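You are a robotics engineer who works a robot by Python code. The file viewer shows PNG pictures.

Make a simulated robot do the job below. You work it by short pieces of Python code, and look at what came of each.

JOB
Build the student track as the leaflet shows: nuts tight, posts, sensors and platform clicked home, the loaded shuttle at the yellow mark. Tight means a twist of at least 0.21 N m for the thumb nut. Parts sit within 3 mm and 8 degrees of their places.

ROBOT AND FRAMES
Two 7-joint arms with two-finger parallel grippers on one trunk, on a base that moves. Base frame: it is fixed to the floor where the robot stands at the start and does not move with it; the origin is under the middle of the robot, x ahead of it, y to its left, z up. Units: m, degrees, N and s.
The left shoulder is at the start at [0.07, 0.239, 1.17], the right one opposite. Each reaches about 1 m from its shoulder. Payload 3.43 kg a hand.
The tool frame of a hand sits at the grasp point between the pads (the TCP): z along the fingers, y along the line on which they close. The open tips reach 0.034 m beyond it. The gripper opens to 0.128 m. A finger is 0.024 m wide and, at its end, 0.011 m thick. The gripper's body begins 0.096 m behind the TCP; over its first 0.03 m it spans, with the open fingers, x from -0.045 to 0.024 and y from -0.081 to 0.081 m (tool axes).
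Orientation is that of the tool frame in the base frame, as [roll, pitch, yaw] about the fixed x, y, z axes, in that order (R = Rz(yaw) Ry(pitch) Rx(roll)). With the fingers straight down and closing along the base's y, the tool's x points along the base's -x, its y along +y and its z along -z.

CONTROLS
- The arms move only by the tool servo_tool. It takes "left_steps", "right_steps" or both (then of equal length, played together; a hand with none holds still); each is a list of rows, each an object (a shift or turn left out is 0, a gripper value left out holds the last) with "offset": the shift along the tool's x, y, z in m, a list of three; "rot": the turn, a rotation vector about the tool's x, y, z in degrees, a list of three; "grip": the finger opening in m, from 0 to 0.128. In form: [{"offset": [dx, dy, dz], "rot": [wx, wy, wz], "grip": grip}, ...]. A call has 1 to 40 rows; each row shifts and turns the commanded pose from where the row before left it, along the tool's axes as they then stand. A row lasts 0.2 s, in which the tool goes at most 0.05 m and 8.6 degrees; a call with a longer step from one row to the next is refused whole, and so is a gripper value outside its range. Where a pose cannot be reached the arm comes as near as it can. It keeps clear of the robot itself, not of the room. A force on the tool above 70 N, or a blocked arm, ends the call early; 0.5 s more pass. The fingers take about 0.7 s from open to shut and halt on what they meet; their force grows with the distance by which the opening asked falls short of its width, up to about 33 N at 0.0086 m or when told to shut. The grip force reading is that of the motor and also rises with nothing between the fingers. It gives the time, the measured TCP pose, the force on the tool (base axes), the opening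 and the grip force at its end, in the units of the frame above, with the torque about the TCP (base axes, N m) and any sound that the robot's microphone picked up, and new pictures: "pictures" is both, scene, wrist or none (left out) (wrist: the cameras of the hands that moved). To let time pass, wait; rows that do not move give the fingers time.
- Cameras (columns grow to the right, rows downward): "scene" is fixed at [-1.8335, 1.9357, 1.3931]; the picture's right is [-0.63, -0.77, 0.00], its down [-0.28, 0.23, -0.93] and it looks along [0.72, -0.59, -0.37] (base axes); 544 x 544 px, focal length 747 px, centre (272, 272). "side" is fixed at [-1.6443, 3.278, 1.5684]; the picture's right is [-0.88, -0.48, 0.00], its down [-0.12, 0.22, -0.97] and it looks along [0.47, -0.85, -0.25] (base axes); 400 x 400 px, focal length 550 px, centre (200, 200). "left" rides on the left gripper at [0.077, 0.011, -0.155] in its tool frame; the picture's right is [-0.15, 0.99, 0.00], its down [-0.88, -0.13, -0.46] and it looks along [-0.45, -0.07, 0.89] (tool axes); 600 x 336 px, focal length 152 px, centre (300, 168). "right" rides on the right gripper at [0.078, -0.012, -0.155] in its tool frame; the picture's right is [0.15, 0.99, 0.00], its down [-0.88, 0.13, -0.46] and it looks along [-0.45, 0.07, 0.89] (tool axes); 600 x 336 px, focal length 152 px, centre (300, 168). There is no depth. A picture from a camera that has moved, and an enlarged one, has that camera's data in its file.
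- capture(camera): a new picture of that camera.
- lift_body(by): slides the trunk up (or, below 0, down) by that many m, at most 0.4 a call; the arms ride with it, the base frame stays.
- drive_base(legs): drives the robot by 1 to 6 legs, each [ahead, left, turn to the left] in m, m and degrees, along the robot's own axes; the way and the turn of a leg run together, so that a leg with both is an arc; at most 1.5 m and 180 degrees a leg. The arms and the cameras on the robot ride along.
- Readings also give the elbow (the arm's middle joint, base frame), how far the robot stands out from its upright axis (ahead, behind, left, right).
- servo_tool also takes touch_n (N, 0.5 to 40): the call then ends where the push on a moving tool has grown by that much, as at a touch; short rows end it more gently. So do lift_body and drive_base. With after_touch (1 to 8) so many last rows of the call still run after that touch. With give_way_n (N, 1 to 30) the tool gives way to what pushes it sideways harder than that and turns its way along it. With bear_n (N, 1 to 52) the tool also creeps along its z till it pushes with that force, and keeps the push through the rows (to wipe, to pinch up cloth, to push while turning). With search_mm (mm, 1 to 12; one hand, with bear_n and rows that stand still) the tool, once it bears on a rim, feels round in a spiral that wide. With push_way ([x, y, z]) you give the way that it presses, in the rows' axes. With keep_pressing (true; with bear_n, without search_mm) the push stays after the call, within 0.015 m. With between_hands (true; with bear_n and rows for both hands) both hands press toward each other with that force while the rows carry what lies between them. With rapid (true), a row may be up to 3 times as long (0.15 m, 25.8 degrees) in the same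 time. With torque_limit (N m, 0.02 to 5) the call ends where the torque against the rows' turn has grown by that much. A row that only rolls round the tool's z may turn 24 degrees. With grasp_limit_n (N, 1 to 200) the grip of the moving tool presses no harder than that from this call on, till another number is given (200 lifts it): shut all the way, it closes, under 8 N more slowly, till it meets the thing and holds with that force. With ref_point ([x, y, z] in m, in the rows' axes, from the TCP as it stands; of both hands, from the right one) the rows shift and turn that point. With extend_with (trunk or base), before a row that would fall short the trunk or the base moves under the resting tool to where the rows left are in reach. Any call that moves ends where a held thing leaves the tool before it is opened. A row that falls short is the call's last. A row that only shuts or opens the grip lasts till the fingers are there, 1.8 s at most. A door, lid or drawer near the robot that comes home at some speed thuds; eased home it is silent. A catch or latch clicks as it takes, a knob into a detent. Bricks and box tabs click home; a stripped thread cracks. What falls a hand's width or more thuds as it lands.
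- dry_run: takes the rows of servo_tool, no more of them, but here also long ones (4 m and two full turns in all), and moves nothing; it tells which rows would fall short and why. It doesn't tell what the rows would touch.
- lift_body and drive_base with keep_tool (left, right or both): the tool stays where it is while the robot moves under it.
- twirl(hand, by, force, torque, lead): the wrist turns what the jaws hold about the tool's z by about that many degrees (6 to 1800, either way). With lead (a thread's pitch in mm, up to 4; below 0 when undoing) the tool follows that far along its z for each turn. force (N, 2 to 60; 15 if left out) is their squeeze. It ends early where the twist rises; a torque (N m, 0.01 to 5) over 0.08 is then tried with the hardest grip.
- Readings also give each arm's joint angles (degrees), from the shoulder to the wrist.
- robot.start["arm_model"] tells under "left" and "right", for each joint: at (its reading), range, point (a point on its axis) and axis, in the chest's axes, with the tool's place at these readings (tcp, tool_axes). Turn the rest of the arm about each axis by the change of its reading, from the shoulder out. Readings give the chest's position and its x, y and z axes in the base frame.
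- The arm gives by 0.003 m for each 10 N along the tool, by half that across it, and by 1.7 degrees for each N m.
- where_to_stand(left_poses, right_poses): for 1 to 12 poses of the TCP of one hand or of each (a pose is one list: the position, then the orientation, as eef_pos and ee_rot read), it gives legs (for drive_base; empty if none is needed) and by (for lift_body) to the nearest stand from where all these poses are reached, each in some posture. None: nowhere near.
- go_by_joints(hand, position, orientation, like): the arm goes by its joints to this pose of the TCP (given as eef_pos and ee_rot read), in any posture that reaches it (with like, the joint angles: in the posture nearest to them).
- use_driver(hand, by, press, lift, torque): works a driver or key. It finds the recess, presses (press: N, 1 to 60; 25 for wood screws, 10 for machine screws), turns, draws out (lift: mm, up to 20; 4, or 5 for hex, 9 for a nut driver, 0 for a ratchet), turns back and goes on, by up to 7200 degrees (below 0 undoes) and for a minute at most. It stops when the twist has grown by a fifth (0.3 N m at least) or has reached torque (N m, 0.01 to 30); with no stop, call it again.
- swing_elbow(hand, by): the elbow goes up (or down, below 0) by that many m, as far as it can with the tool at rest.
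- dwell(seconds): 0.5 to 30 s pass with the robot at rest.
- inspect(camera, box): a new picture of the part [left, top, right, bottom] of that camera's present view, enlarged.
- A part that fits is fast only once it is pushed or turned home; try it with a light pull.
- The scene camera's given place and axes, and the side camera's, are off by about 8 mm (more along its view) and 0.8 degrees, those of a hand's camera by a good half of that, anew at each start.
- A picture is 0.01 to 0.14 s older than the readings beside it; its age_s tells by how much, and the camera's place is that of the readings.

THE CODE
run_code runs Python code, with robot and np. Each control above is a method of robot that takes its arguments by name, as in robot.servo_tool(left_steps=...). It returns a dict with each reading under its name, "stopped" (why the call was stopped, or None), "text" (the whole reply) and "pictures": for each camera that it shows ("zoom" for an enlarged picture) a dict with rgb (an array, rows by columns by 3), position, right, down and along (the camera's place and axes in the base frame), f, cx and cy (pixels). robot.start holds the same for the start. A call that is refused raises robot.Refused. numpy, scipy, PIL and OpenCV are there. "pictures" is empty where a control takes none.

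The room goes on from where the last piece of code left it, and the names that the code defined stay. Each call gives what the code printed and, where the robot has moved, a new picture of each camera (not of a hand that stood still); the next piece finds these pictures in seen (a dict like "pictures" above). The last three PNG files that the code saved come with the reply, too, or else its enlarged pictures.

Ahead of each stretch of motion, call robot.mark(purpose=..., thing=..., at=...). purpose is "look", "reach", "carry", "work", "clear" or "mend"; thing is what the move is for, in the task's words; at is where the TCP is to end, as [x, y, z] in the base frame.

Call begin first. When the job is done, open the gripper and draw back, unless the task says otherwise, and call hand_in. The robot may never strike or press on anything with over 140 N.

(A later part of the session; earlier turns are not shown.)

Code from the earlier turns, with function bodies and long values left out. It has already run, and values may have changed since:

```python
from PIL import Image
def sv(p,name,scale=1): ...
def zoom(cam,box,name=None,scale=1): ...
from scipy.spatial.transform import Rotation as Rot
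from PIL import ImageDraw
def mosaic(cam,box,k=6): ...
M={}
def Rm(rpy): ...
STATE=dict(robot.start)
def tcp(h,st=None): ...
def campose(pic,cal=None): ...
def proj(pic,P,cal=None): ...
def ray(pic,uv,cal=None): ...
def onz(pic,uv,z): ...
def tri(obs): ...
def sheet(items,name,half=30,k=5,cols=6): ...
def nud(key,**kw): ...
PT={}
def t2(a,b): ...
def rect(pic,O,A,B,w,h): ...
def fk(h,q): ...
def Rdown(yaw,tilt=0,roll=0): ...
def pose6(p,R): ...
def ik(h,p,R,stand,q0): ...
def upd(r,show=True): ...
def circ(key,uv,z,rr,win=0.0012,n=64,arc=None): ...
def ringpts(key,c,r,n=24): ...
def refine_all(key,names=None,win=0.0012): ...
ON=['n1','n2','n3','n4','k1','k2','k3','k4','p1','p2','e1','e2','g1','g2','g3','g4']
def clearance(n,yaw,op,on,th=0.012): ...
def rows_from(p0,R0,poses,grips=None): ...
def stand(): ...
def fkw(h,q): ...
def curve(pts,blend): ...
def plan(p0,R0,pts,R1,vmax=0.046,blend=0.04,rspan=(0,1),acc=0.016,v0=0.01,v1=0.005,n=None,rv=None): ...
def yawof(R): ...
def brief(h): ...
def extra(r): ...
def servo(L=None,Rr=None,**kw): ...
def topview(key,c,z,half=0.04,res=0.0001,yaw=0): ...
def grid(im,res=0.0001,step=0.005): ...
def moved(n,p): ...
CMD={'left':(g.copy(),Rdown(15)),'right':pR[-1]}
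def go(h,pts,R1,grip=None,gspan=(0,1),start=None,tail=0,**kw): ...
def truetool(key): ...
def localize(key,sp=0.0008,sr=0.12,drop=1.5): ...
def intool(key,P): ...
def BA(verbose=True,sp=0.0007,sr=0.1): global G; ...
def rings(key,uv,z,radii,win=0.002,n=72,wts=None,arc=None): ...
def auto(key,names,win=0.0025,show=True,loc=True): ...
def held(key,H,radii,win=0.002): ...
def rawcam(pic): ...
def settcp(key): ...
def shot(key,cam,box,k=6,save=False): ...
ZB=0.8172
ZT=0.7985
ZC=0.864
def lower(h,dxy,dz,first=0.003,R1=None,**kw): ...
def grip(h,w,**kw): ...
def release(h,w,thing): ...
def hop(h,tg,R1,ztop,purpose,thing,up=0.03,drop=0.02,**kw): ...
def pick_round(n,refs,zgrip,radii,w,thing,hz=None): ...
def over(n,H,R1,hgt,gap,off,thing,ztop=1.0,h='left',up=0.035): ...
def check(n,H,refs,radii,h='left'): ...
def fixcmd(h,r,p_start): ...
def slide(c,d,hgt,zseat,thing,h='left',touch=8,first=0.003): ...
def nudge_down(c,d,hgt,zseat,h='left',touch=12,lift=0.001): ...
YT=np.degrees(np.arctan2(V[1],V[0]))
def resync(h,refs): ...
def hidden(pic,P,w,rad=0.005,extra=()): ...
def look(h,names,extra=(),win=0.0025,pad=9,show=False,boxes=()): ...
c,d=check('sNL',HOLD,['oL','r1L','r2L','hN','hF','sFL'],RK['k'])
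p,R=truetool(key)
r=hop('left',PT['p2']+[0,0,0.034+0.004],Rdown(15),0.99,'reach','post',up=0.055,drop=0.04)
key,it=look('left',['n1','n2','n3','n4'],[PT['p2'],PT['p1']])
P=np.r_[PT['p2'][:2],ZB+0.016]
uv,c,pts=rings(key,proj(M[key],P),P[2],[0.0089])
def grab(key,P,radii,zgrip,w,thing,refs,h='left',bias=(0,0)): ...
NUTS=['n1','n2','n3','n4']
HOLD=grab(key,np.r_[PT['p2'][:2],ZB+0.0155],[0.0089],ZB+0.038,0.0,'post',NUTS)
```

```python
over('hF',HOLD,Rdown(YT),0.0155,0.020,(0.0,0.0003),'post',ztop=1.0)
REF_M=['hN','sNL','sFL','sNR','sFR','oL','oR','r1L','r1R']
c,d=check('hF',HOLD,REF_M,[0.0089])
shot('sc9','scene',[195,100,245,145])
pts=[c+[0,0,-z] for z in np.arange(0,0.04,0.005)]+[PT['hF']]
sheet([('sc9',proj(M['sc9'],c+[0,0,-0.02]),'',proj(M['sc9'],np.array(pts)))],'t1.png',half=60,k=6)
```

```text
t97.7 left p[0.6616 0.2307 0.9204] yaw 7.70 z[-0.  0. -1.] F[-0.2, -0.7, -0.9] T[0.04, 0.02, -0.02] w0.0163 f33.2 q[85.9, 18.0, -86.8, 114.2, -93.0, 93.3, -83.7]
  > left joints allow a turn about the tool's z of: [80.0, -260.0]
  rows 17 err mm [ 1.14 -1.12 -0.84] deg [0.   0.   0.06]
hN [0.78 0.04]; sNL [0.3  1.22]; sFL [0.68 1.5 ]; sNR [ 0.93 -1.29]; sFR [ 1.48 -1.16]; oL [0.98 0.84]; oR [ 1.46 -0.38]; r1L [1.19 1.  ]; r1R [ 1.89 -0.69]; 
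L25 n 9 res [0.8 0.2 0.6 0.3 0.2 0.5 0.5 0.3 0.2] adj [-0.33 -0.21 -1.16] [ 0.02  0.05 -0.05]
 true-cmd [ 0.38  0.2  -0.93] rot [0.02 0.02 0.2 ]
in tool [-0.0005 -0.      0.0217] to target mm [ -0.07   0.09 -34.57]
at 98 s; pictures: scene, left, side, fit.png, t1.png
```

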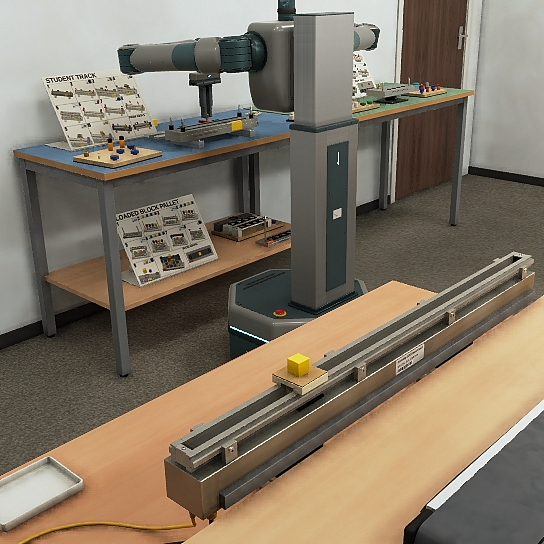

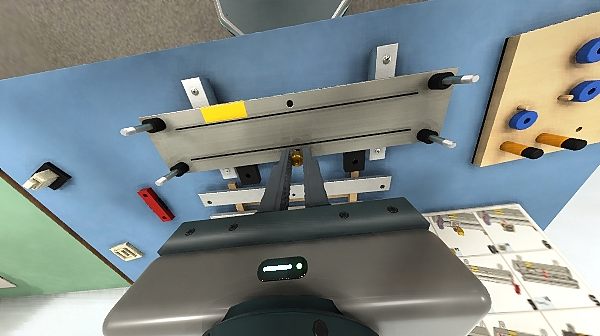

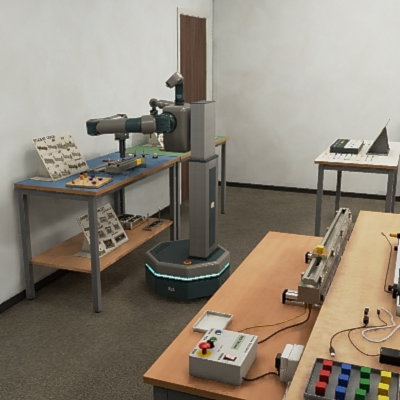

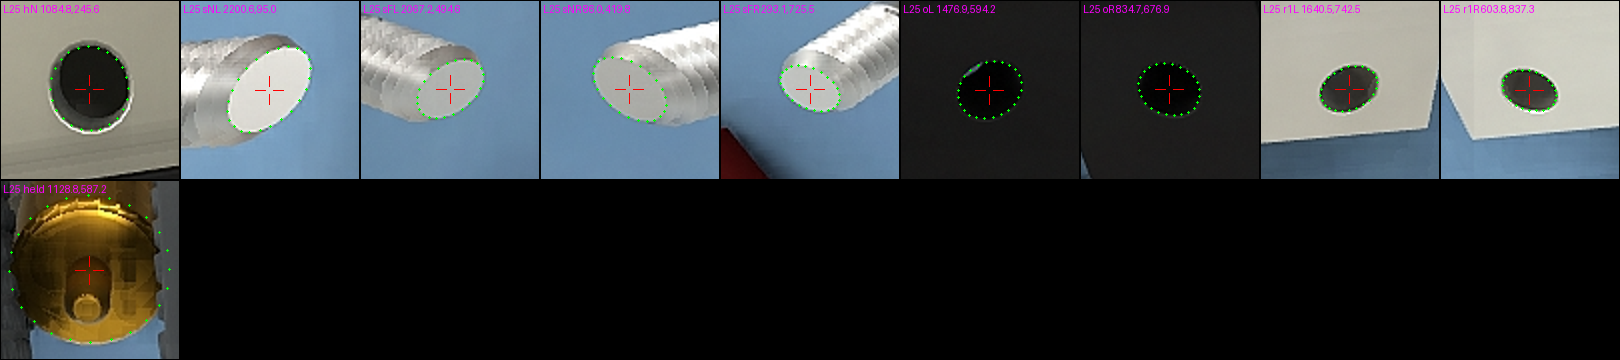

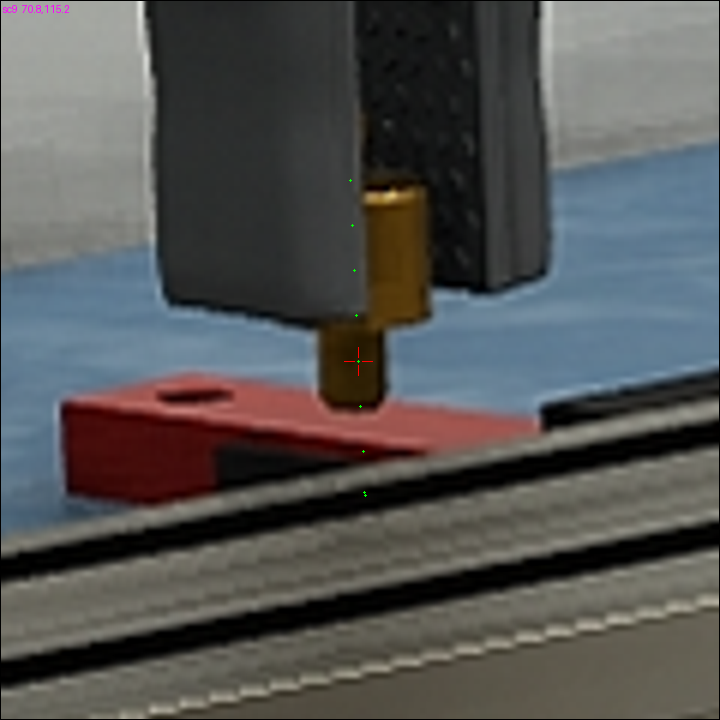

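```python
r=slide(c,d+[-0.0003,-0.0002,0],0.0155,ZC-0.001,'post',touch=6)
print('body bottom above base mm',(STATE['left_eef_pos'][2]-HOLD[2]-0.0155-ZC)*1000)
```

```text
t99.3 left p[0.6607 0.2315 0.9011] yaw 7.70 z[ 0.002  -0.0015 -1.    ] F[2.2, -1.0, 2.1] T[-0.06, -0.04, 0.02] w0.0163 f32.4 q[84.3, 18.2, -88.0, 114.4, -95.1, 92.3, -83.6]
  > left joints allow a turn about the tool's z of: [80.0, -260.0]
  rows 6 err mm [ 0.61 -0.21 -0.07] deg [-0.09 -0.11  0.06]
body bottom above base mm -0.13248018275568985
at 99 s; pictures: scene, left, side
```

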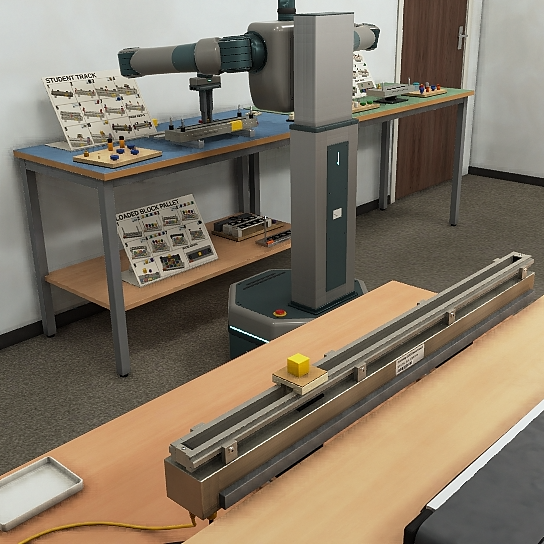

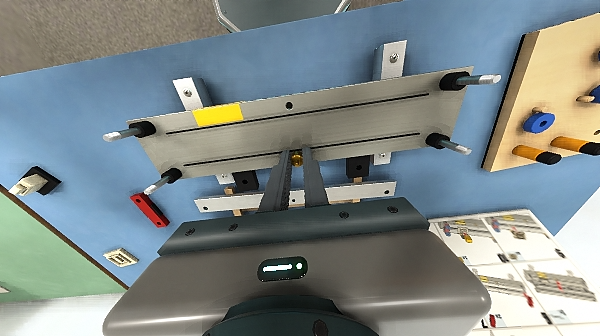

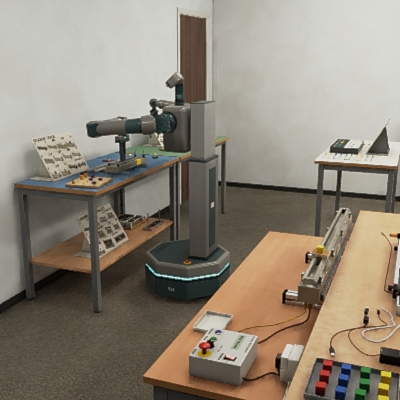

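```python
robot.mark(purpose='work',thing='post',at=[float(x) for x in CMD['left'][0]])
r=servo([{}]*5,bear_n=20)
```

```text
t100.6 left p[0.6604 0.231  0.9009] yaw 7.80 z[ 0.0002 -0.0017 -1.    ] F[-0.2, 0.6, 20.2] T[0.06, 0.2, 0.02] w0.0163 f33.5 q[84.2, 18.1, -88.0, 114.0, -95.1, 92.3, -84.0]
  > left_mean force: [1.11, -0.66, 15.74]
  > right_mean force: [0.0, 0.31, 0.33]
  > left joints allow a turn about the tool's z of: [80.0, -260.0]
at 101 s; pictures: scene, side
```

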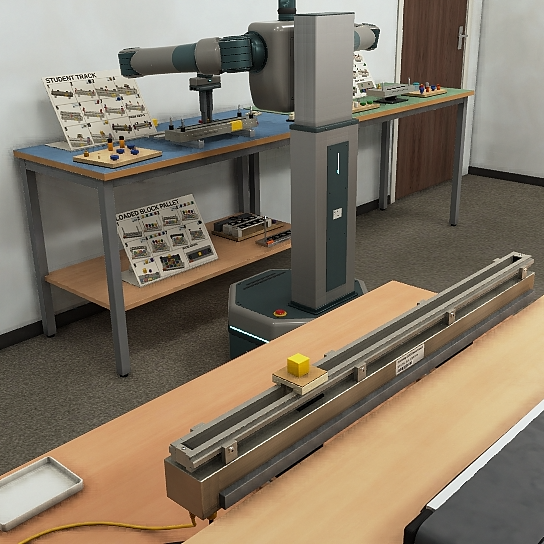

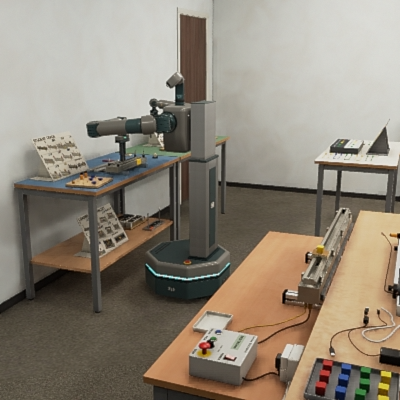

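```python
print(r['text'])
c,d=check('hF',HOLD,REF_M,[0.0089])
shot('sc9','scene',[195,100,245,145]); shot('sd9','side',[105,145,145,175])
pts=[c+[0,0,-z] for z in np.arange(0,0.02,0.005)]+[PT['hF']]
sheet([(k,proj(M[k],PT['hF']),'',np.vstack([proj(M[k],np.array(pts)),ringpts(k,PT['hF'],0.009)])) for k in['sc9','sd9']],'t1.png',half=40,k=8)
```

```text
clock: 100.6
left_eef_pos: [0.6604, 0.231, 0.9009]
left_ee_rot: [-179.9, 0.0, -172.2]
left_contact_force: [-0.2, 0.6, 20.2]
left_mean force: [1.11, -0.66, 15.74]
left_torque: [0.06, 0.2, 0.02]
left_grip_width: 0.0163
left_finger_force: 33.5
left_joint angles: [84.2, 18.1, -88.0, 114.0, -95.1, 92.3, -84.0]
left_elbow: [0.6119, 0.5669, 1.1257]
right_eef_pos: [0.7417, -0.2903, 0.9904]
right_ee_rot: [179.6, -0.2, 120.4]
right_contact_force: [0.3, 0.5, -0.4]
right_mean force: [0.0, 0.31, 0.33]
right_torque: [-0.01, 0.01, 0.02]
right_grip_width: 0.0449
right_finger_force: 0.0
right_joint angles: [85.6, 78.3, -75.4, 106.5, -88.1, 99.7, -84.6]
right_elbow: [0.4475, -0.4576, 1.1669]
left joints allow a turn about the tool's z of: [80.0, -260.0]
trunk travel left (down, up): [-0.653, 0.287]
robot x, y, heading: [0.1798, 0.1699, 7.5]
stands out: [0.568, 0.299, 0.399, 0.728]
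chest position: [0.1804, 0.1652, 1.169]
chest axes: [[0.9915, 0.1303, -0.0023], [-0.1303, 0.9915, 0.0019], [0.0025, -0.0016, 1.0]]
hN [-0.56  0.08]; sNL [-0.8   2.52]; sFL [0.05 2.68]; sNR [-0.42 -2.  ]; sFR [ 0.24 -1.8 ]; oL [0.17 1.24]; oR [ 0.21 -0.68]; r1R [ 0.26 -0.9 ]; 
L26 n 8 res [0.6 0.3 0.6 0.2 0.2 0.8 0.5 0.4] adj [ 0.68  0.   -1.89] [-0.07 -0.04  0.02]
 true-cmd [-0.19  0.35  0.58] rot [-0.05  0.05  0.21]
in tool [-0.0009  0.0001  0.0217] to target mm [  0.49  -0.12 -16.01]
at 101 s; pictures: fit.png, t1.png
```

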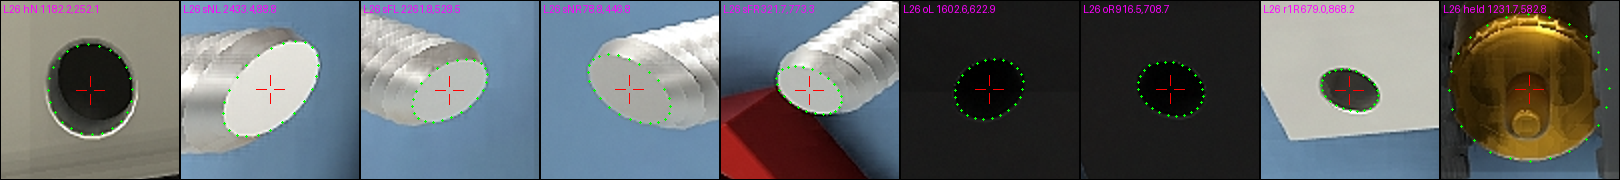

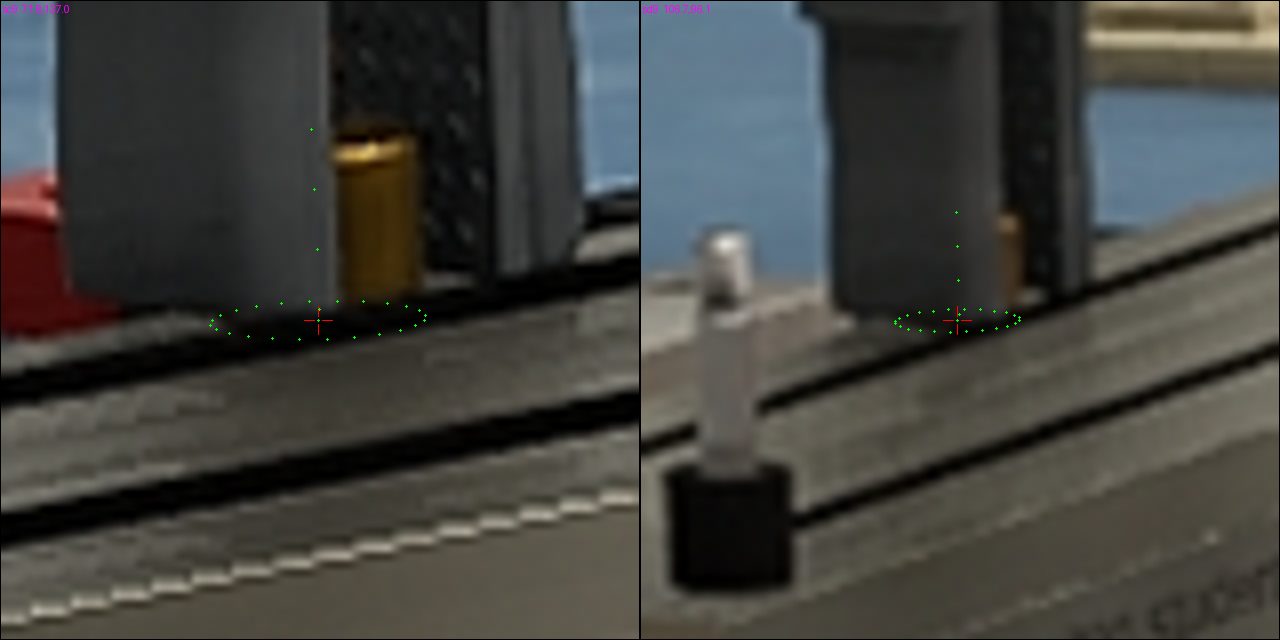

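```python
robot.mark(purpose='mend',thing='post',at=[float(x) for x in CMD['left'][0]+[0,0,0.005]])
r=upd(robot.dwell(seconds=0.5),False); brief('left'); extra(r)
```

```text
t101.1 left p[0.6604 0.2309 0.9008] yaw 7.80 z[ 0.0002 -0.0017 -1.    ] F[0.2, 0.9, 21.9] T[0.05, 0.17, 0.02] w0.0163 f33.1 q[84.2, 18.1, -88.0, 113.9, -95.1, 92.3, -84.0]
  > left_mean force: [0.56, 0.0, 21.67]
  > right_mean force: [-0.02, 0.0, -0.36]
at 101 s; pictures: scene, side
```

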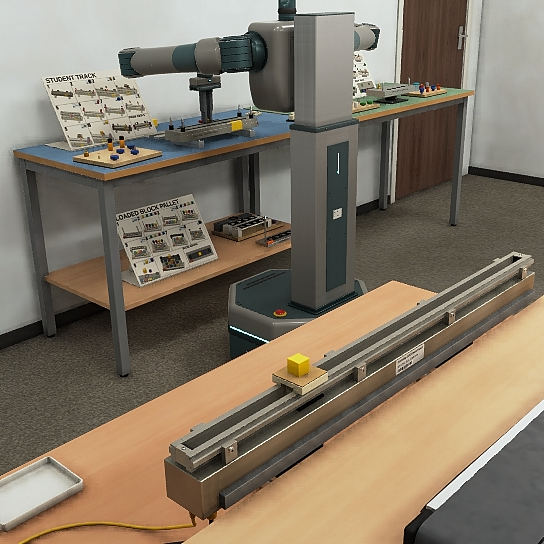

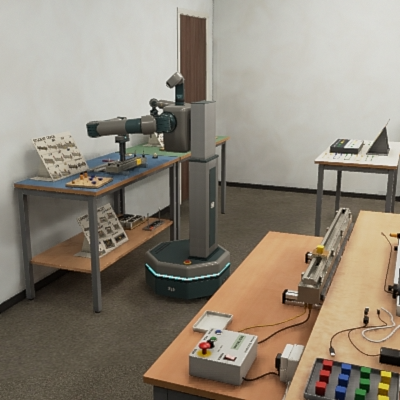

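```python
r=servo([{'offset':[0,0,-0.0035]},{'offset':[0,0,-0.0035],'grip':0.024},{}])
```

```text
t102.0 left p[0.6603 0.231  0.9009] yaw 7.40 z[-0.0017 -0.0002 -1.    ] F[2.3, -1.4, 4.7] T[-0.01, 0.01, 0.01] w0.0243 f0.1 q[84.3, 18.2, -88.0, 114.2, -95.0, 92.3, -84.2]
  > left joints allow a turn about the tool's z of: [80.0, -260.0]
at 102 s; pictures: scene, left, side
```

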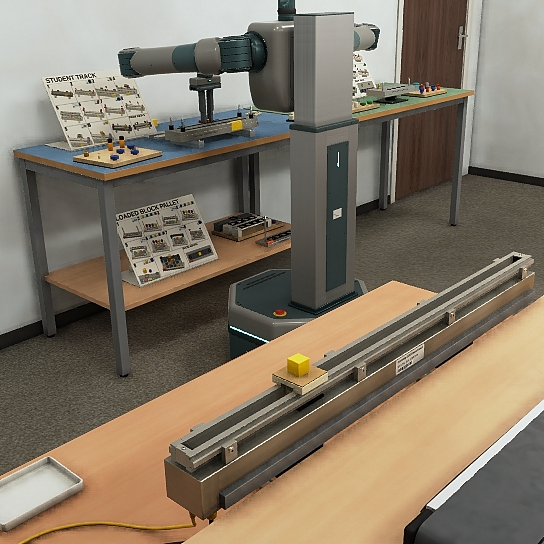

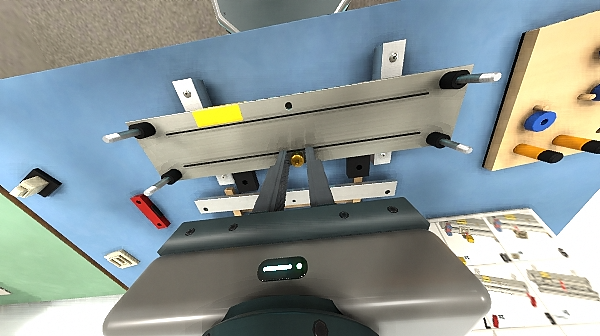

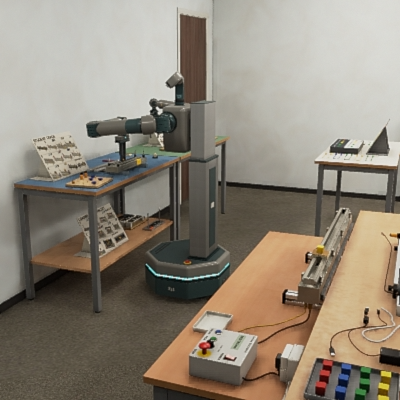

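```python
r=servo([{'offset':[0,0,-0.003]},{'offset':[0,0,-0.0025]},{'grip':0.0}])
robot.mark(purpose='work',thing='post',at=[0.6608,0.232,0.905])
r=servo([{}]*6,bear_n=20)
```

```text
t103.2 left p[0.6602 0.2318 0.9062] yaw 7.30 z[ 0.0022 -0.0032 -1.    ] F[0.9, -2.6, 1.0] T[0.09, -0.01, -0.01] w0.0164 f32.9 q[84.6, 18.3, -87.7, 114.6, -94.8, 92.4, -84.1]
  > left joints allow a turn about the tool's z of: [80.0, -260.0]
  > heard: snap
t104.6 left p[0.659  0.2318 0.9055] yaw 7.40 z[ 0.0076 -0.0043 -1.    ] F[-1.0, -0.3, 19.1] T[0.01, -0.03, -0.01] w0.0164 f33.4 q[84.4, 18.3, -87.7, 114.5, -95.1, 92.3, -84.1]
  > left_mean force: [0.17, -0.68, 16.41]
  > right_mean force: [0.01, -0.01, 0.01]
  > left joints allow a turn about the tool's z of: [80.0, -260.0]
at 105 s; pictures: scene, left, side
```

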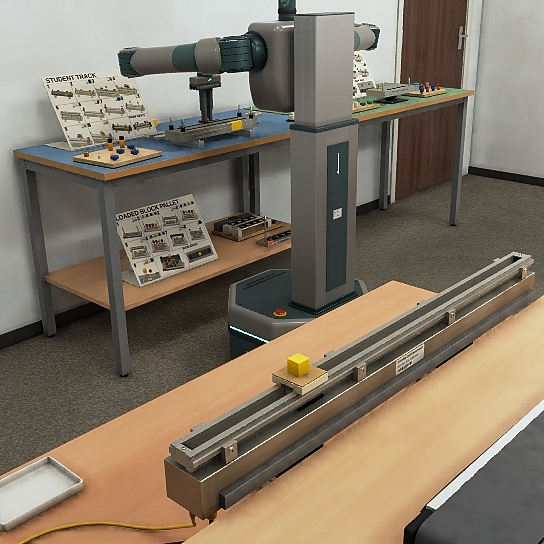

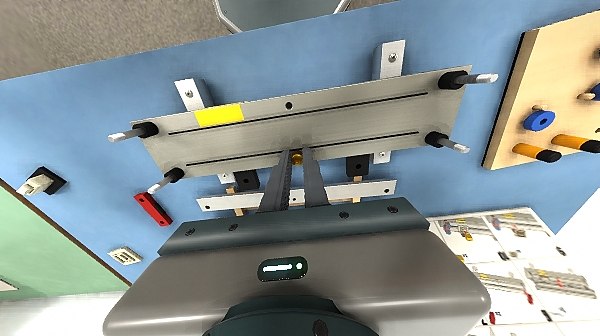

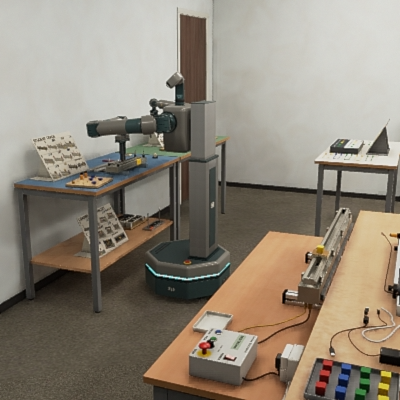

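```python
r=servo([{'offset':[0,0,-0.004]},{'offset':[0,0,-0.004]},{'offset':[0,0,-0.002]},{},{},{}])
```

```text
t105.9 left p[0.6591 0.2319 0.9055] yaw 7.40 z[ 0.0061 -0.0062 -1.    ] F[2.5, -4.1, -4.5] T[-0.04, -0.14, -0.05] w0.0164 f32.8 q[84.5, 18.4, -87.6, 115.0, -95.1, 92.3, -83.8]
  > left_mean force: [3.04, -4.05, -2.95]
  > right_mean force: [0.09, -0.02, 0.09]
  > left joints allow a turn about the tool's z of: [80.0, -260.0]
at 106 s; pictures: scene, side
```

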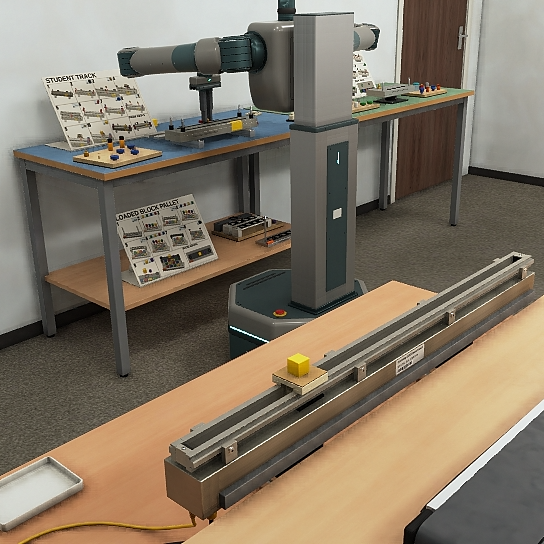

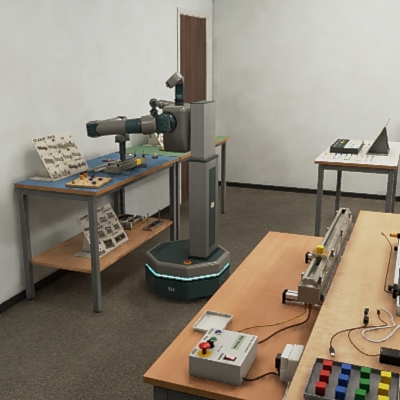

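```python
CMD['left']=tcp('left')
release('left',0.031,'post')
key=resync('left',REF_M)
uv,c,pts=rings(key,proj(M[key],PT['hF']+[0,0,0.0155]),ZC+0.0155,[0.0089]); print('post',np.round((c-PT['hF'])*1000,2))
ON.remove('p2')
r=hop('left',PT['p1']+[0,0,0.034+0.004],Rdown(20),0.995,'reach','post',up=0.03,drop=0.04)
key,it=look('left',NUTS,[PT['p1']])
HOLD=grab(key,np.r_[PT['p1'][:2],ZB+0.0155],[0.0089],ZB+0.0415,0.0,'post',NUTS)
```

```text
t107.4 left p[0.6591 0.2322 0.9063] yaw 7.40 z[ 0.0041 -0.0047 -1.    ] F[0.6, 1.4, -0.2] T[-0.02, -0.01, -0.02] w0.0316 f0.1 q[84.5, 18.3, -87.6, 114.7, -94.9, 92.4, -84.0]
  > left_mean force: [-0.33, -0.35, 0.04]
  > right_mean force: [-0.2, 0.18, -0.01]
  > left joints allow a turn about the tool's z of: [80.0, -260.0]
hN [-0.89 -1.02]; sNL [-1.   -1.78]; sFL [-1.4  -1.78]; sNR [-1.04  0.09]; sFR [-1.45  0.16]; oL [-1.43 -1.11]; oR [-1.47 -0.72]; r1L [-1.86 -1.52]; r1R [-1.88  0.08]; 
L27 n 9 res [0.8 0.2 0.6 0.2 0.  0.7 0.6 0.2 0.3] adj [0.76 1.12 0.73] [-0.02 -0.06 -0.04]
 true-cmd [0.04 0.93 0.27] rot [ 0.02  0.11 -0.03]
post [-0.24  0.13 15.49]
t112.2 left p[0.6253 0.7804 0.8817] yaw 20.30 z[-0.0067  0.0031 -1.    ] F[0.6, -0.3, 0.1] T[0.01, 0.0, 0.05] w0.0316 f0.0 q[77.9, 76.3, -83.1, 98.9, -93.7, 86.0, -144.8]
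  > left joints allow a turn about the tool's z of: [20.0, -310.0]
  rows 18 err mm [-2.91 -1.49  2.49] deg [0.18 0.38 0.3 ]
n1 [-1.1   0.58]; n2 [-1.06  0.94]; n3 [-1.21  0.82]; n4 [-1.27  1.1 ]; 
L28 n 4 res [0.1 0.2 0.1 0.1] adj [ 1.16 -0.29  0.39] [-0.08 -0.01 -0.05]
 true-cmd [-2.66 -0.68  2.11] rot [0.12 0.46 0.14]
seen [ 0.  -0.1  0. ] shift [0.0029 0.0005] 0.022620077059136046
t113.9 left p[0.6284 0.7797 0.8587] yaw 20.20 z[-0.0084  0.0025 -1.    ] F[0.3, -0.7, -0.2] T[0.01, -0.03, -0.03] w0.0316 f0.2 q[75.9, 75.6, -83.7, 97.8, -94.6, 83.5, -145.0]
  > left joints allow a turn about the tool's z of: [20.0, -310.0]
  rows 6 err mm [-2.68 -2.73  2.11] deg [0.14 0.48 0.2 ]
t114.4 left p[0.6274 0.7806 0.8589] yaw 20.20 z[-0.0033 -0.0012 -1.    ] F[0.3, 0.0, 0.3] T[0.02, 0.01, 0.01] w0.016 f33.2 q[75.7, 75.9, -83.6, 97.9, -94.4, 83.0, -145.2]
  > left_mean force: [0.3, 0.28, 0.25]
  > right_mean force: [0.1, 0.06, -0.08]
  > left joints allow a turn about the tool's z of: [20.0, -310.0]
n1 [ 0.85 -0.62]; n2 [ 1.27 -0.59]; n3 [ 1.28 -0.41]; n4 [ 1.6  -0.33]; 
L29 n 4 res [0.1 0.2 0.2 0.1] adj [-0.65  0.43 -0.3 ] [-0.01  0.04 -0.23]
 true-cmd [-3.39 -0.61  3.13] rot [-0.15  0.17  0.16]
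HOLD [-0.0006  0.0002  0.027 ] moved [-0.1   0.31  0.  ]
at 114 s; pictures: scene, left, side, fit.png
```

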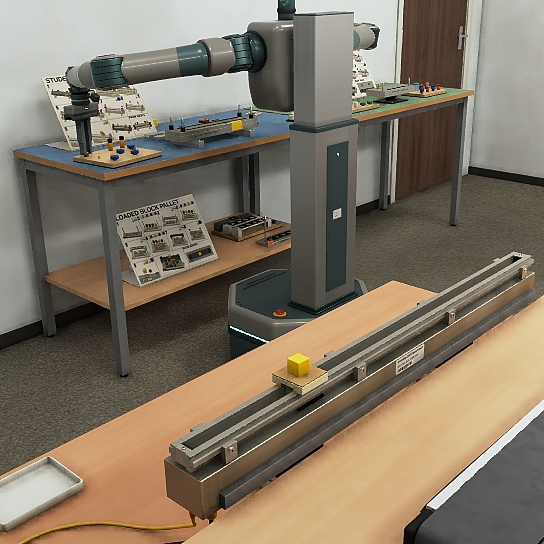

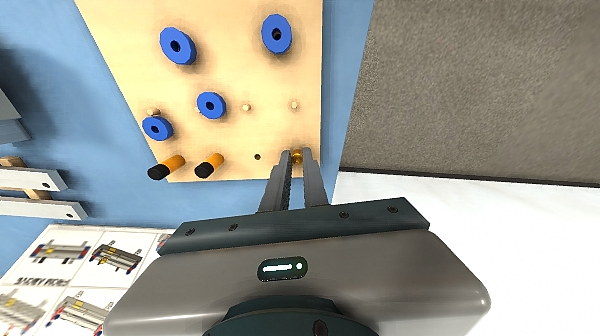

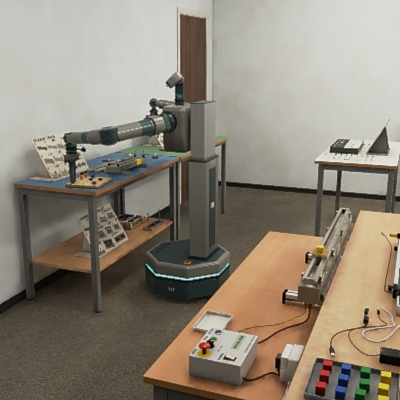

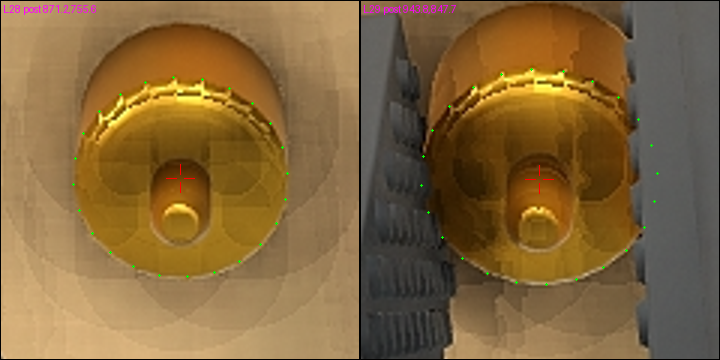

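```python
p,R=truetool('L29'); CMD['left']=(p,Rot.from_rotvec(np.radians([0.22,0.3,0.27])).as_matrix()@CMD['left'][1]); ON.remove('p1')
over('hN',HOLD,Rdown(YT),0.0155,0.016,(0.0,0.0),'post',ztop=1.005)
REF_M2=['sNL','sFL','sNR','sFR','oL','oR','r1L','r1R']
c,d=check('hN',HOLD,REF_M2,[0.0089])
```

```text
t119.0 left p[0.5932 0.2229 0.9226] yaw 7.70 z[ 0.002  -0.0015 -1.    ] F[0.9, 1.0, -0.8] T[-0.02, 0.02, -0.02] w0.016 f33.5 q[85.7, 17.0, -87.3, 124.9, -92.8, 93.3, -72.2]
  > left joints allow a turn about the tool's z of: [100.0, -240.0]
  rows 19 err mm [-0.09  0.01  0.08] deg [-0.09 -0.11  0.06]
sNL [ 1.   -0.72]; sNR [0.92 1.38]; oL [0.72 0.11]; 
L30 n 3 res [0.1 0.  0.3] adj [-1.24 -0.46  1.06] [ 0.02  0.06 -0.02]
 true-cmd [ 1.22 -0.41  0.19] rot [-0.08  0.03  0.03]
in tool [-0.0003  0.0001  0.027 ] to target mm [ -0.94   0.56 -31.69]
at 119 s; pictures: scene, left, side, fit.png
```

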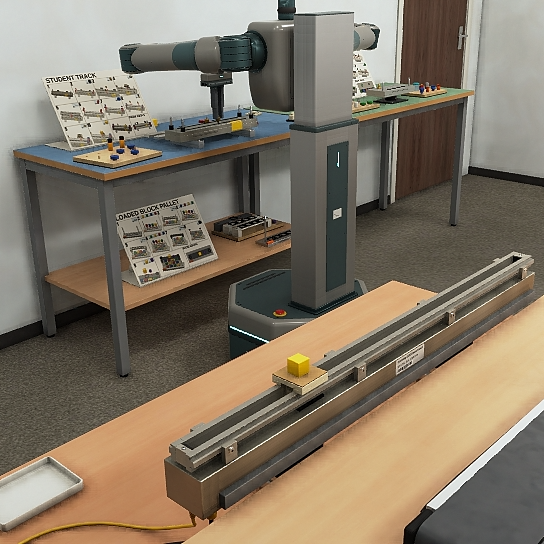

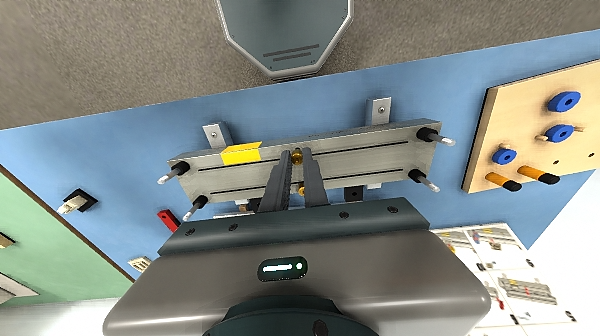

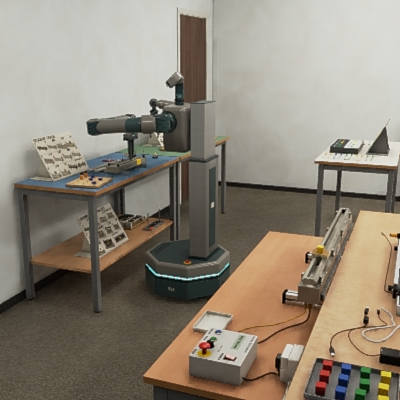

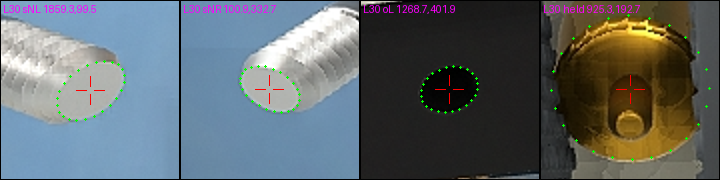

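```python
r=slide(c,d+[0.0001,0,0],0.0155,ZC-0.0005,'post',touch=6)
gap=(STATE['left_eef_pos'][2]-HOLD[2]-0.0155-ZC); print('body bottom above base mm',gap*1000)
if gap<0.003:
    robot.mark(purpose='work',thing='post',at=[float(x) for x in CMD['left'][0]])
    r=servo([{}]*5,bear_n=18)
```

```text
t120.2 left p[0.5935 0.2217 0.9076] yaw 7.70 z[ 0.002  -0.0015 -1.    ] F[-0.5, 0.6, 2.9] T[0.03, 0.05, 0.02] w0.016 f33.1 q[84.3, 17.1, -88.5, 125.0, -94.8, 92.8, -72.2]
  > left joints allow a turn about the tool's z of: [100.0, -240.0]
  rows 5 err mm [ 1.06 -1.75  1.77] deg [-0.09 -0.11  0.06]
body bottom above base mm 1.0764024816787288
t121.4 left p[0.5934 0.2213 0.9056] yaw 7.70 z[ 0.0039 -0.003  -1.    ] F[0.2, 0.4, 18.2] T[0.04, -0.02, 0.05] w0.0164 f32.6 q[84.2, 17.2, -88.6, 125.0, -95.2, 92.7, -72.2]
  > left_mean force: [-0.05, -0.56, 13.76]
  > right_mean force: [-0.12, -0.03, 0.29]
  > left joints allow a turn about the tool's z of: [100.0, -240.0]
  > heard: snap
at 121 s; pictures: scene, left, side
```

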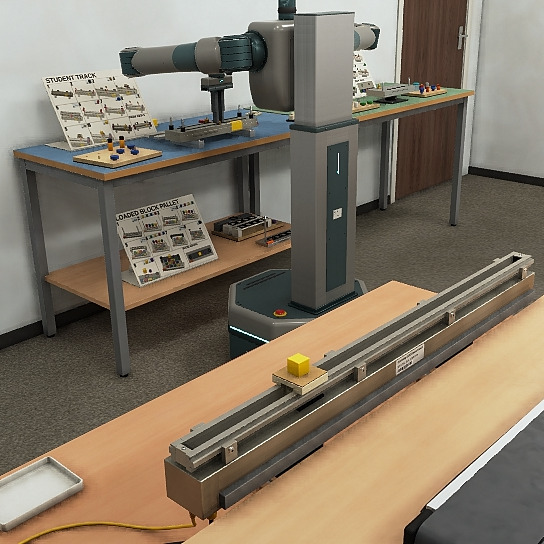

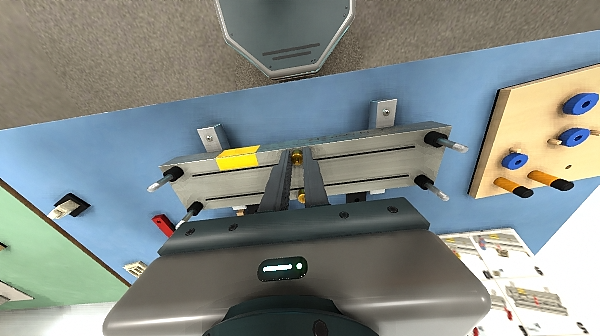

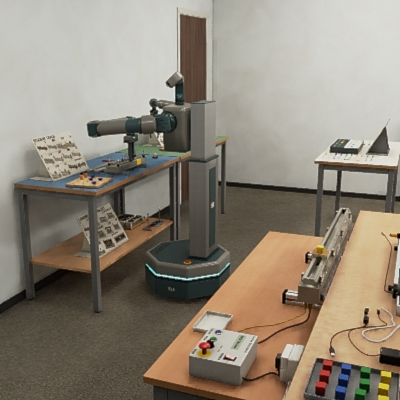

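```python
z0=STATE['left_eef_pos'][2]
r=servo([{'offset':[0,0,-0.004]},{'offset':[0,0,-0.004]},{'offset':[0,0,-0.002]},{},{},{}])
Fm=r['left_mean force']
if Fm[2]<-1.5 and STATE['left_eef_pos'][2]-z0<0.0025:
    CMD['left']=(np.r_[CMD['left'][0][:2],STATE['left_eef_pos'][2]-Fm[2]*0.00042],CMD['left'][1])
    release('left',0.042,'post')
    r=hop('left',np.r_[PT['n2'][:2],0.99],Rdown(20),0.995,'clear','post',up=0.035,drop=0.0)
```

```text
t123.0 left p[0.5919 0.2232 0.9102] yaw 7.60 z[-0.0013 -0.0037 -1.    ] F[-0.2, -0.3, -0.4] T[-0.02, 0.01, 0.02] w0.0164 f32.9 q[84.5, 17.2, -88.2, 125.2, -94.5, 92.9, -72.0]
  > left_mean force: [0.39, -0.92, -1.89]
  > right_mean force: [0.06, 0.02, -0.08]
  > left joints allow a turn about the tool's z of: [100.0, -240.0]
  > heard: pop
at 123 s; pictures: scene, left, side
```

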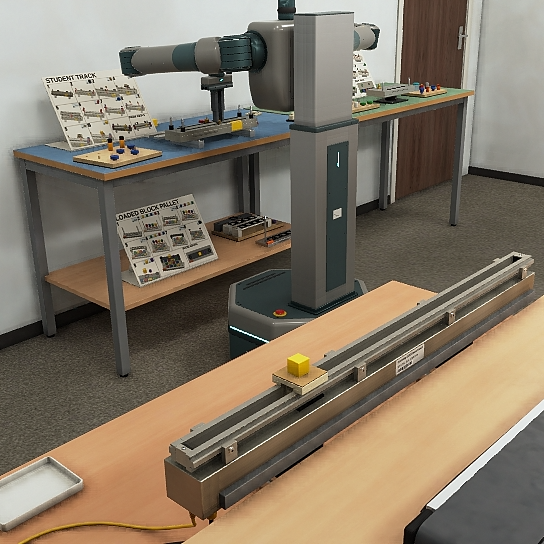

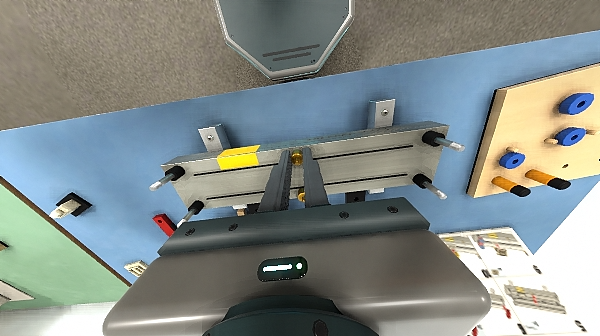

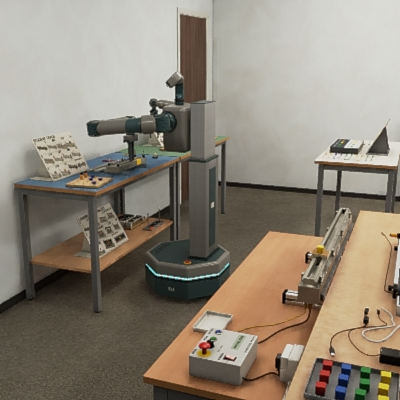

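```python
robot.mark(purpose='mend',thing='post',at=[0.5934,0.2225,0.9056])
r=servo([{'offset':[0,0,-0.004]},{'offset':[0,0,-0.005]},{'offset':[0,0,0.0]},{'offset':[0,0,0.003]},{'offset':[0,0,0.004]},{'offset':[0,0,0.003]},{'offset':[0,0,0.002]},{'offset':[0,0,0.001]}])
if STATE['left_eef_pos'][2]<0.909:
    robot.mark(purpose='work',thing='post',at=[0.5934,0.2225,0.9056])
    r=servo([{}]*5,bear_n=18)
```

```text
t124.8 left p[0.5926 0.2222 0.9077] yaw 7.60 z[ 0.0005 -0.0035 -1.    ] F[-0.9, 0.2, 3.4] T[-0.02, 0.02, 0.0] w0.0164 f33.7 q[84.2, 17.2, -88.4, 125.2, -95.0, 92.8, -72.1]
  > left joints allow a turn about the tool's z of: [100.0, -240.0]
t126.0 left p[0.5922 0.2218 0.9068] yaw 7.60 z[-0.0013 -0.0037 -1.    ] F[-3.3, 0.4, 18.0] T[0.02, 0.11, 0.05] w0.0164 f33.2 q[84.0, 17.2, -88.5, 124.8, -95.0, 92.8, -72.5]
  > left_mean force: [-2.71, 0.14, 14.56]
  > right_mean force: [-0.07, -0.04, 0.01]
  > left joints allow a turn about the tool's z of: [100.0, -240.0]
  > heard: snap
at 126 s; pictures: scene, left, side
```

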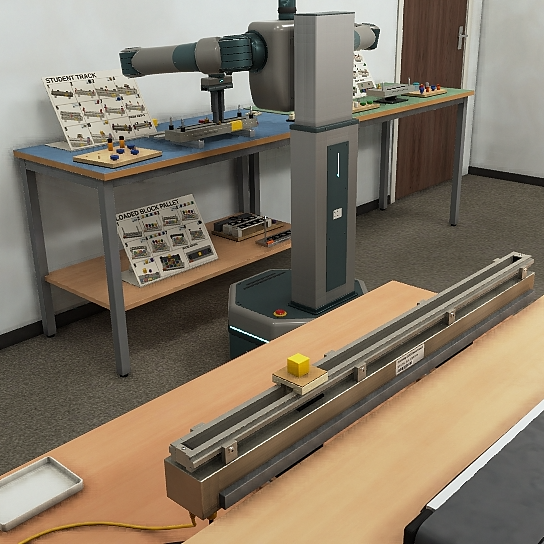

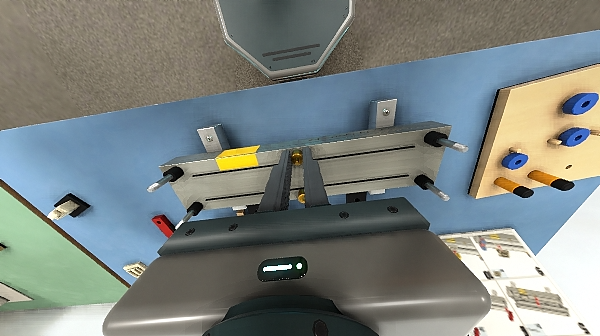

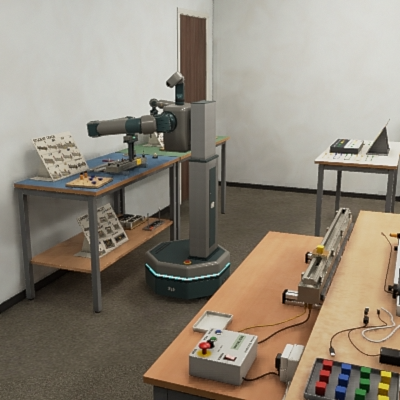

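```python
r=servo([{'offset':[0,0,-0.003]},{'offset':[0,0,-0.002]},{'offset':[0,0,-0.0012]},{},{},{}])
```

```text
t127.3 left p[0.5923 0.2218 0.9068] yaw 7.60 z[-0.0032 -0.0022 -1.    ] F[-1.8, -1.6, 1.6] T[0.0, 0.06, -0.02] w0.0164 f32.2 q[84.1, 17.1, -88.4, 124.9, -94.9, 92.9, -72.3]
  > left_mean force: [-2.77, -1.51, 2.93]
  > right_mean force: [-0.03, -0.05, -0.11]
  > left joints allow a turn about the tool's z of: [100.0, -240.0]
at 127 s; pictures: scene, side
```

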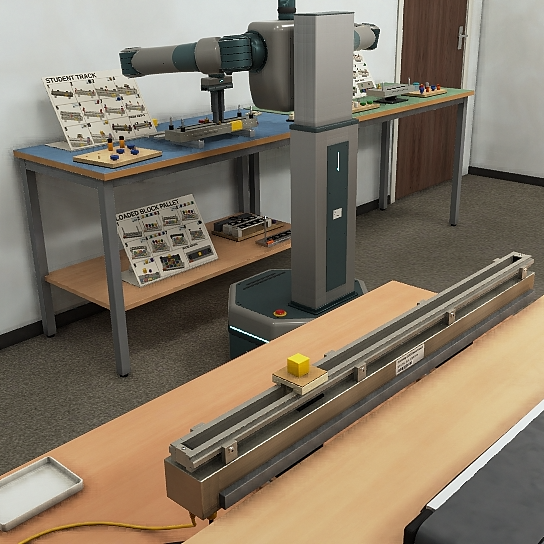

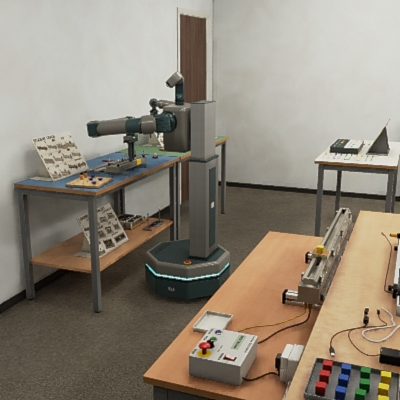

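```python
z0=STATE['left_eef_pos'][2]
r=servo([{'offset':[0,0,-0.0015]},{},{},{}])
Fm=r['left_mean force']
if 'pop' not in r['text'] and STATE['left_eef_pos'][2]-z0<0.002:
    CMD['left']=(np.r_[CMD['left'][0][:2],STATE['left_eef_pos'][2]-Fm[2]*0.0004],CMD['left'][1])
    r=release('left',0.042,'post')
    r=hop('left',np.r_[PT['n2'][:2],0.99],Rdown(20),0.995,'clear','post',up=0.035,drop=0.0)
```

```text
t128.2 left p[0.5923 0.2218 0.9068] yaw 7.60 z[-0.0032 -0.0022 -1.    ] F[-1.8, -2.1, -0.2] T[0.04, 0.05, 0.02] w0.0164 f33.3 q[84.1, 17.1, -88.4, 124.9, -94.8, 92.9, -72.3]
  > left_mean force: [-2.46, -2.47, -0.23]
  > right_mean force: [0.17, 0.31, -0.47]
  > left joints allow a turn about the tool's z of: [100.0, -240.0]
t128.8 left p[0.5937 0.2229 0.9069] yaw 7.70 z[ 0.003   0.0039 -1.    ] F[-0.1, -0.1, -0.4] T[0.0, 0.04, -0.04] w0.0416 f0.0 q[84.3, 16.9, -88.6, 124.8, -94.9, 93.2, -72.0]
  > left_mean force: [-0.52, -1.16, -0.79]
  > right_mean force: [0.25, -0.25, 0.01]
  > left joints allow a turn about the tool's z of: [100.0, -240.0]
t132.5 left p[0.533  0.6384 0.9904] yaw 19.90 z[ 0.0022 -0.001  -1.    ] F[0.0, -0.3, -0.3] T[0.0, 0.03, 0.01] w0.0416 f0.0 q[84.6, 80.2, -73.8, 130.1, -83.8, 98.7, -117.4]
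  > left joints allow a turn about the tool's z of: [50.0, -290.0]
  rows 14 err mm [ 0.01 -0.95  0.4 ] deg [-0.06 -0.13 -0.1 ]
at 133 s; pictures: scene, left, side
```

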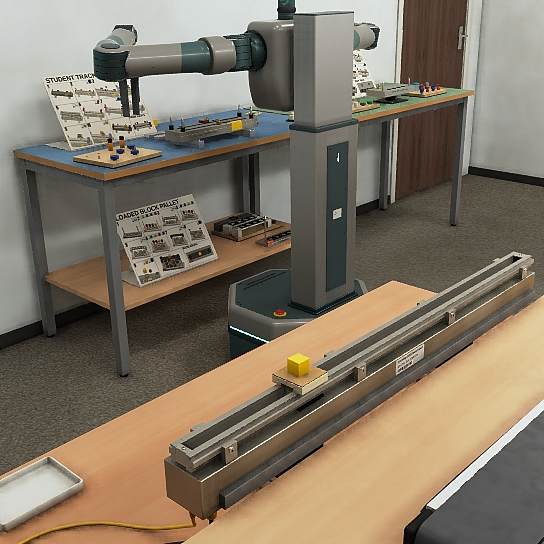

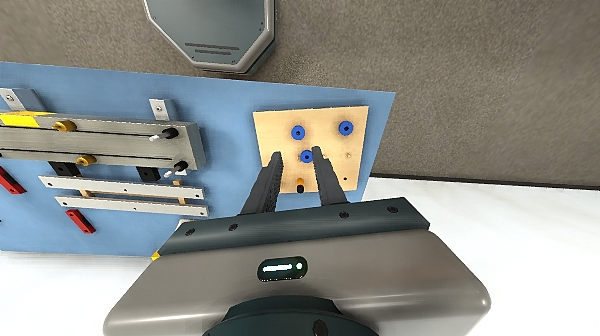

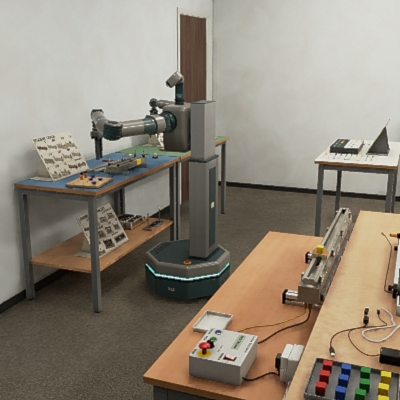

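```python
shot('sc9','scene',[170,105,260,140]); 
pts=[PT[n]+[0,0,z] for n in['hN','hF'] for z in(0,0.016,0.024)]+[np.r_[PT[n][:2],ZC+z] for n in['sNL','sFL','sNR','sFR'] for z in(0,0.016)]
im=Image.fromarray(M['sc9']['rgb']).resize((1620,630),Image.BICUBIC); d_=ImageDraw.Draw(im)
for q in proj(M['sc9'],np.array(pts))*3: d_.ellipse([q[0]-2,q[1]-2,q[0]+2,q[1]+2],fill=(0,255,0))
im.save('t2.png')
key,it=look('right',['t1N','t1F','t2N','t2F','r2R'],[[0.739,-0.291,0.8],[0.99,-0.265,0.8]],pad=18)
c=[0.738,-0.2905]
a=np.hstack([grid(topview(key,c,z,yaw=30.3)) for z in(ZT+0.005,ZT+0.037)]); sv(a,'t1.png'); KS=key
```

```text
t1N [-0.3  -0.99]; t1F [-0.25 -1.17]; t2N [-0.16 -1.31]; t2F [-0.31 -1.49]; r2R [-0.09 -1.14]; 
R31 n 5 res [0.1 0.2 0.1 0.1 0.1] adj [ 0.08  0.77 -0.31] [ 0.02 -0.07  0.08]
 true-cmd [2.1 2.8 0.5] rot [ 0.21 -0.26  0.07]
at 133 s; pictures: t2.png, t1.png
```

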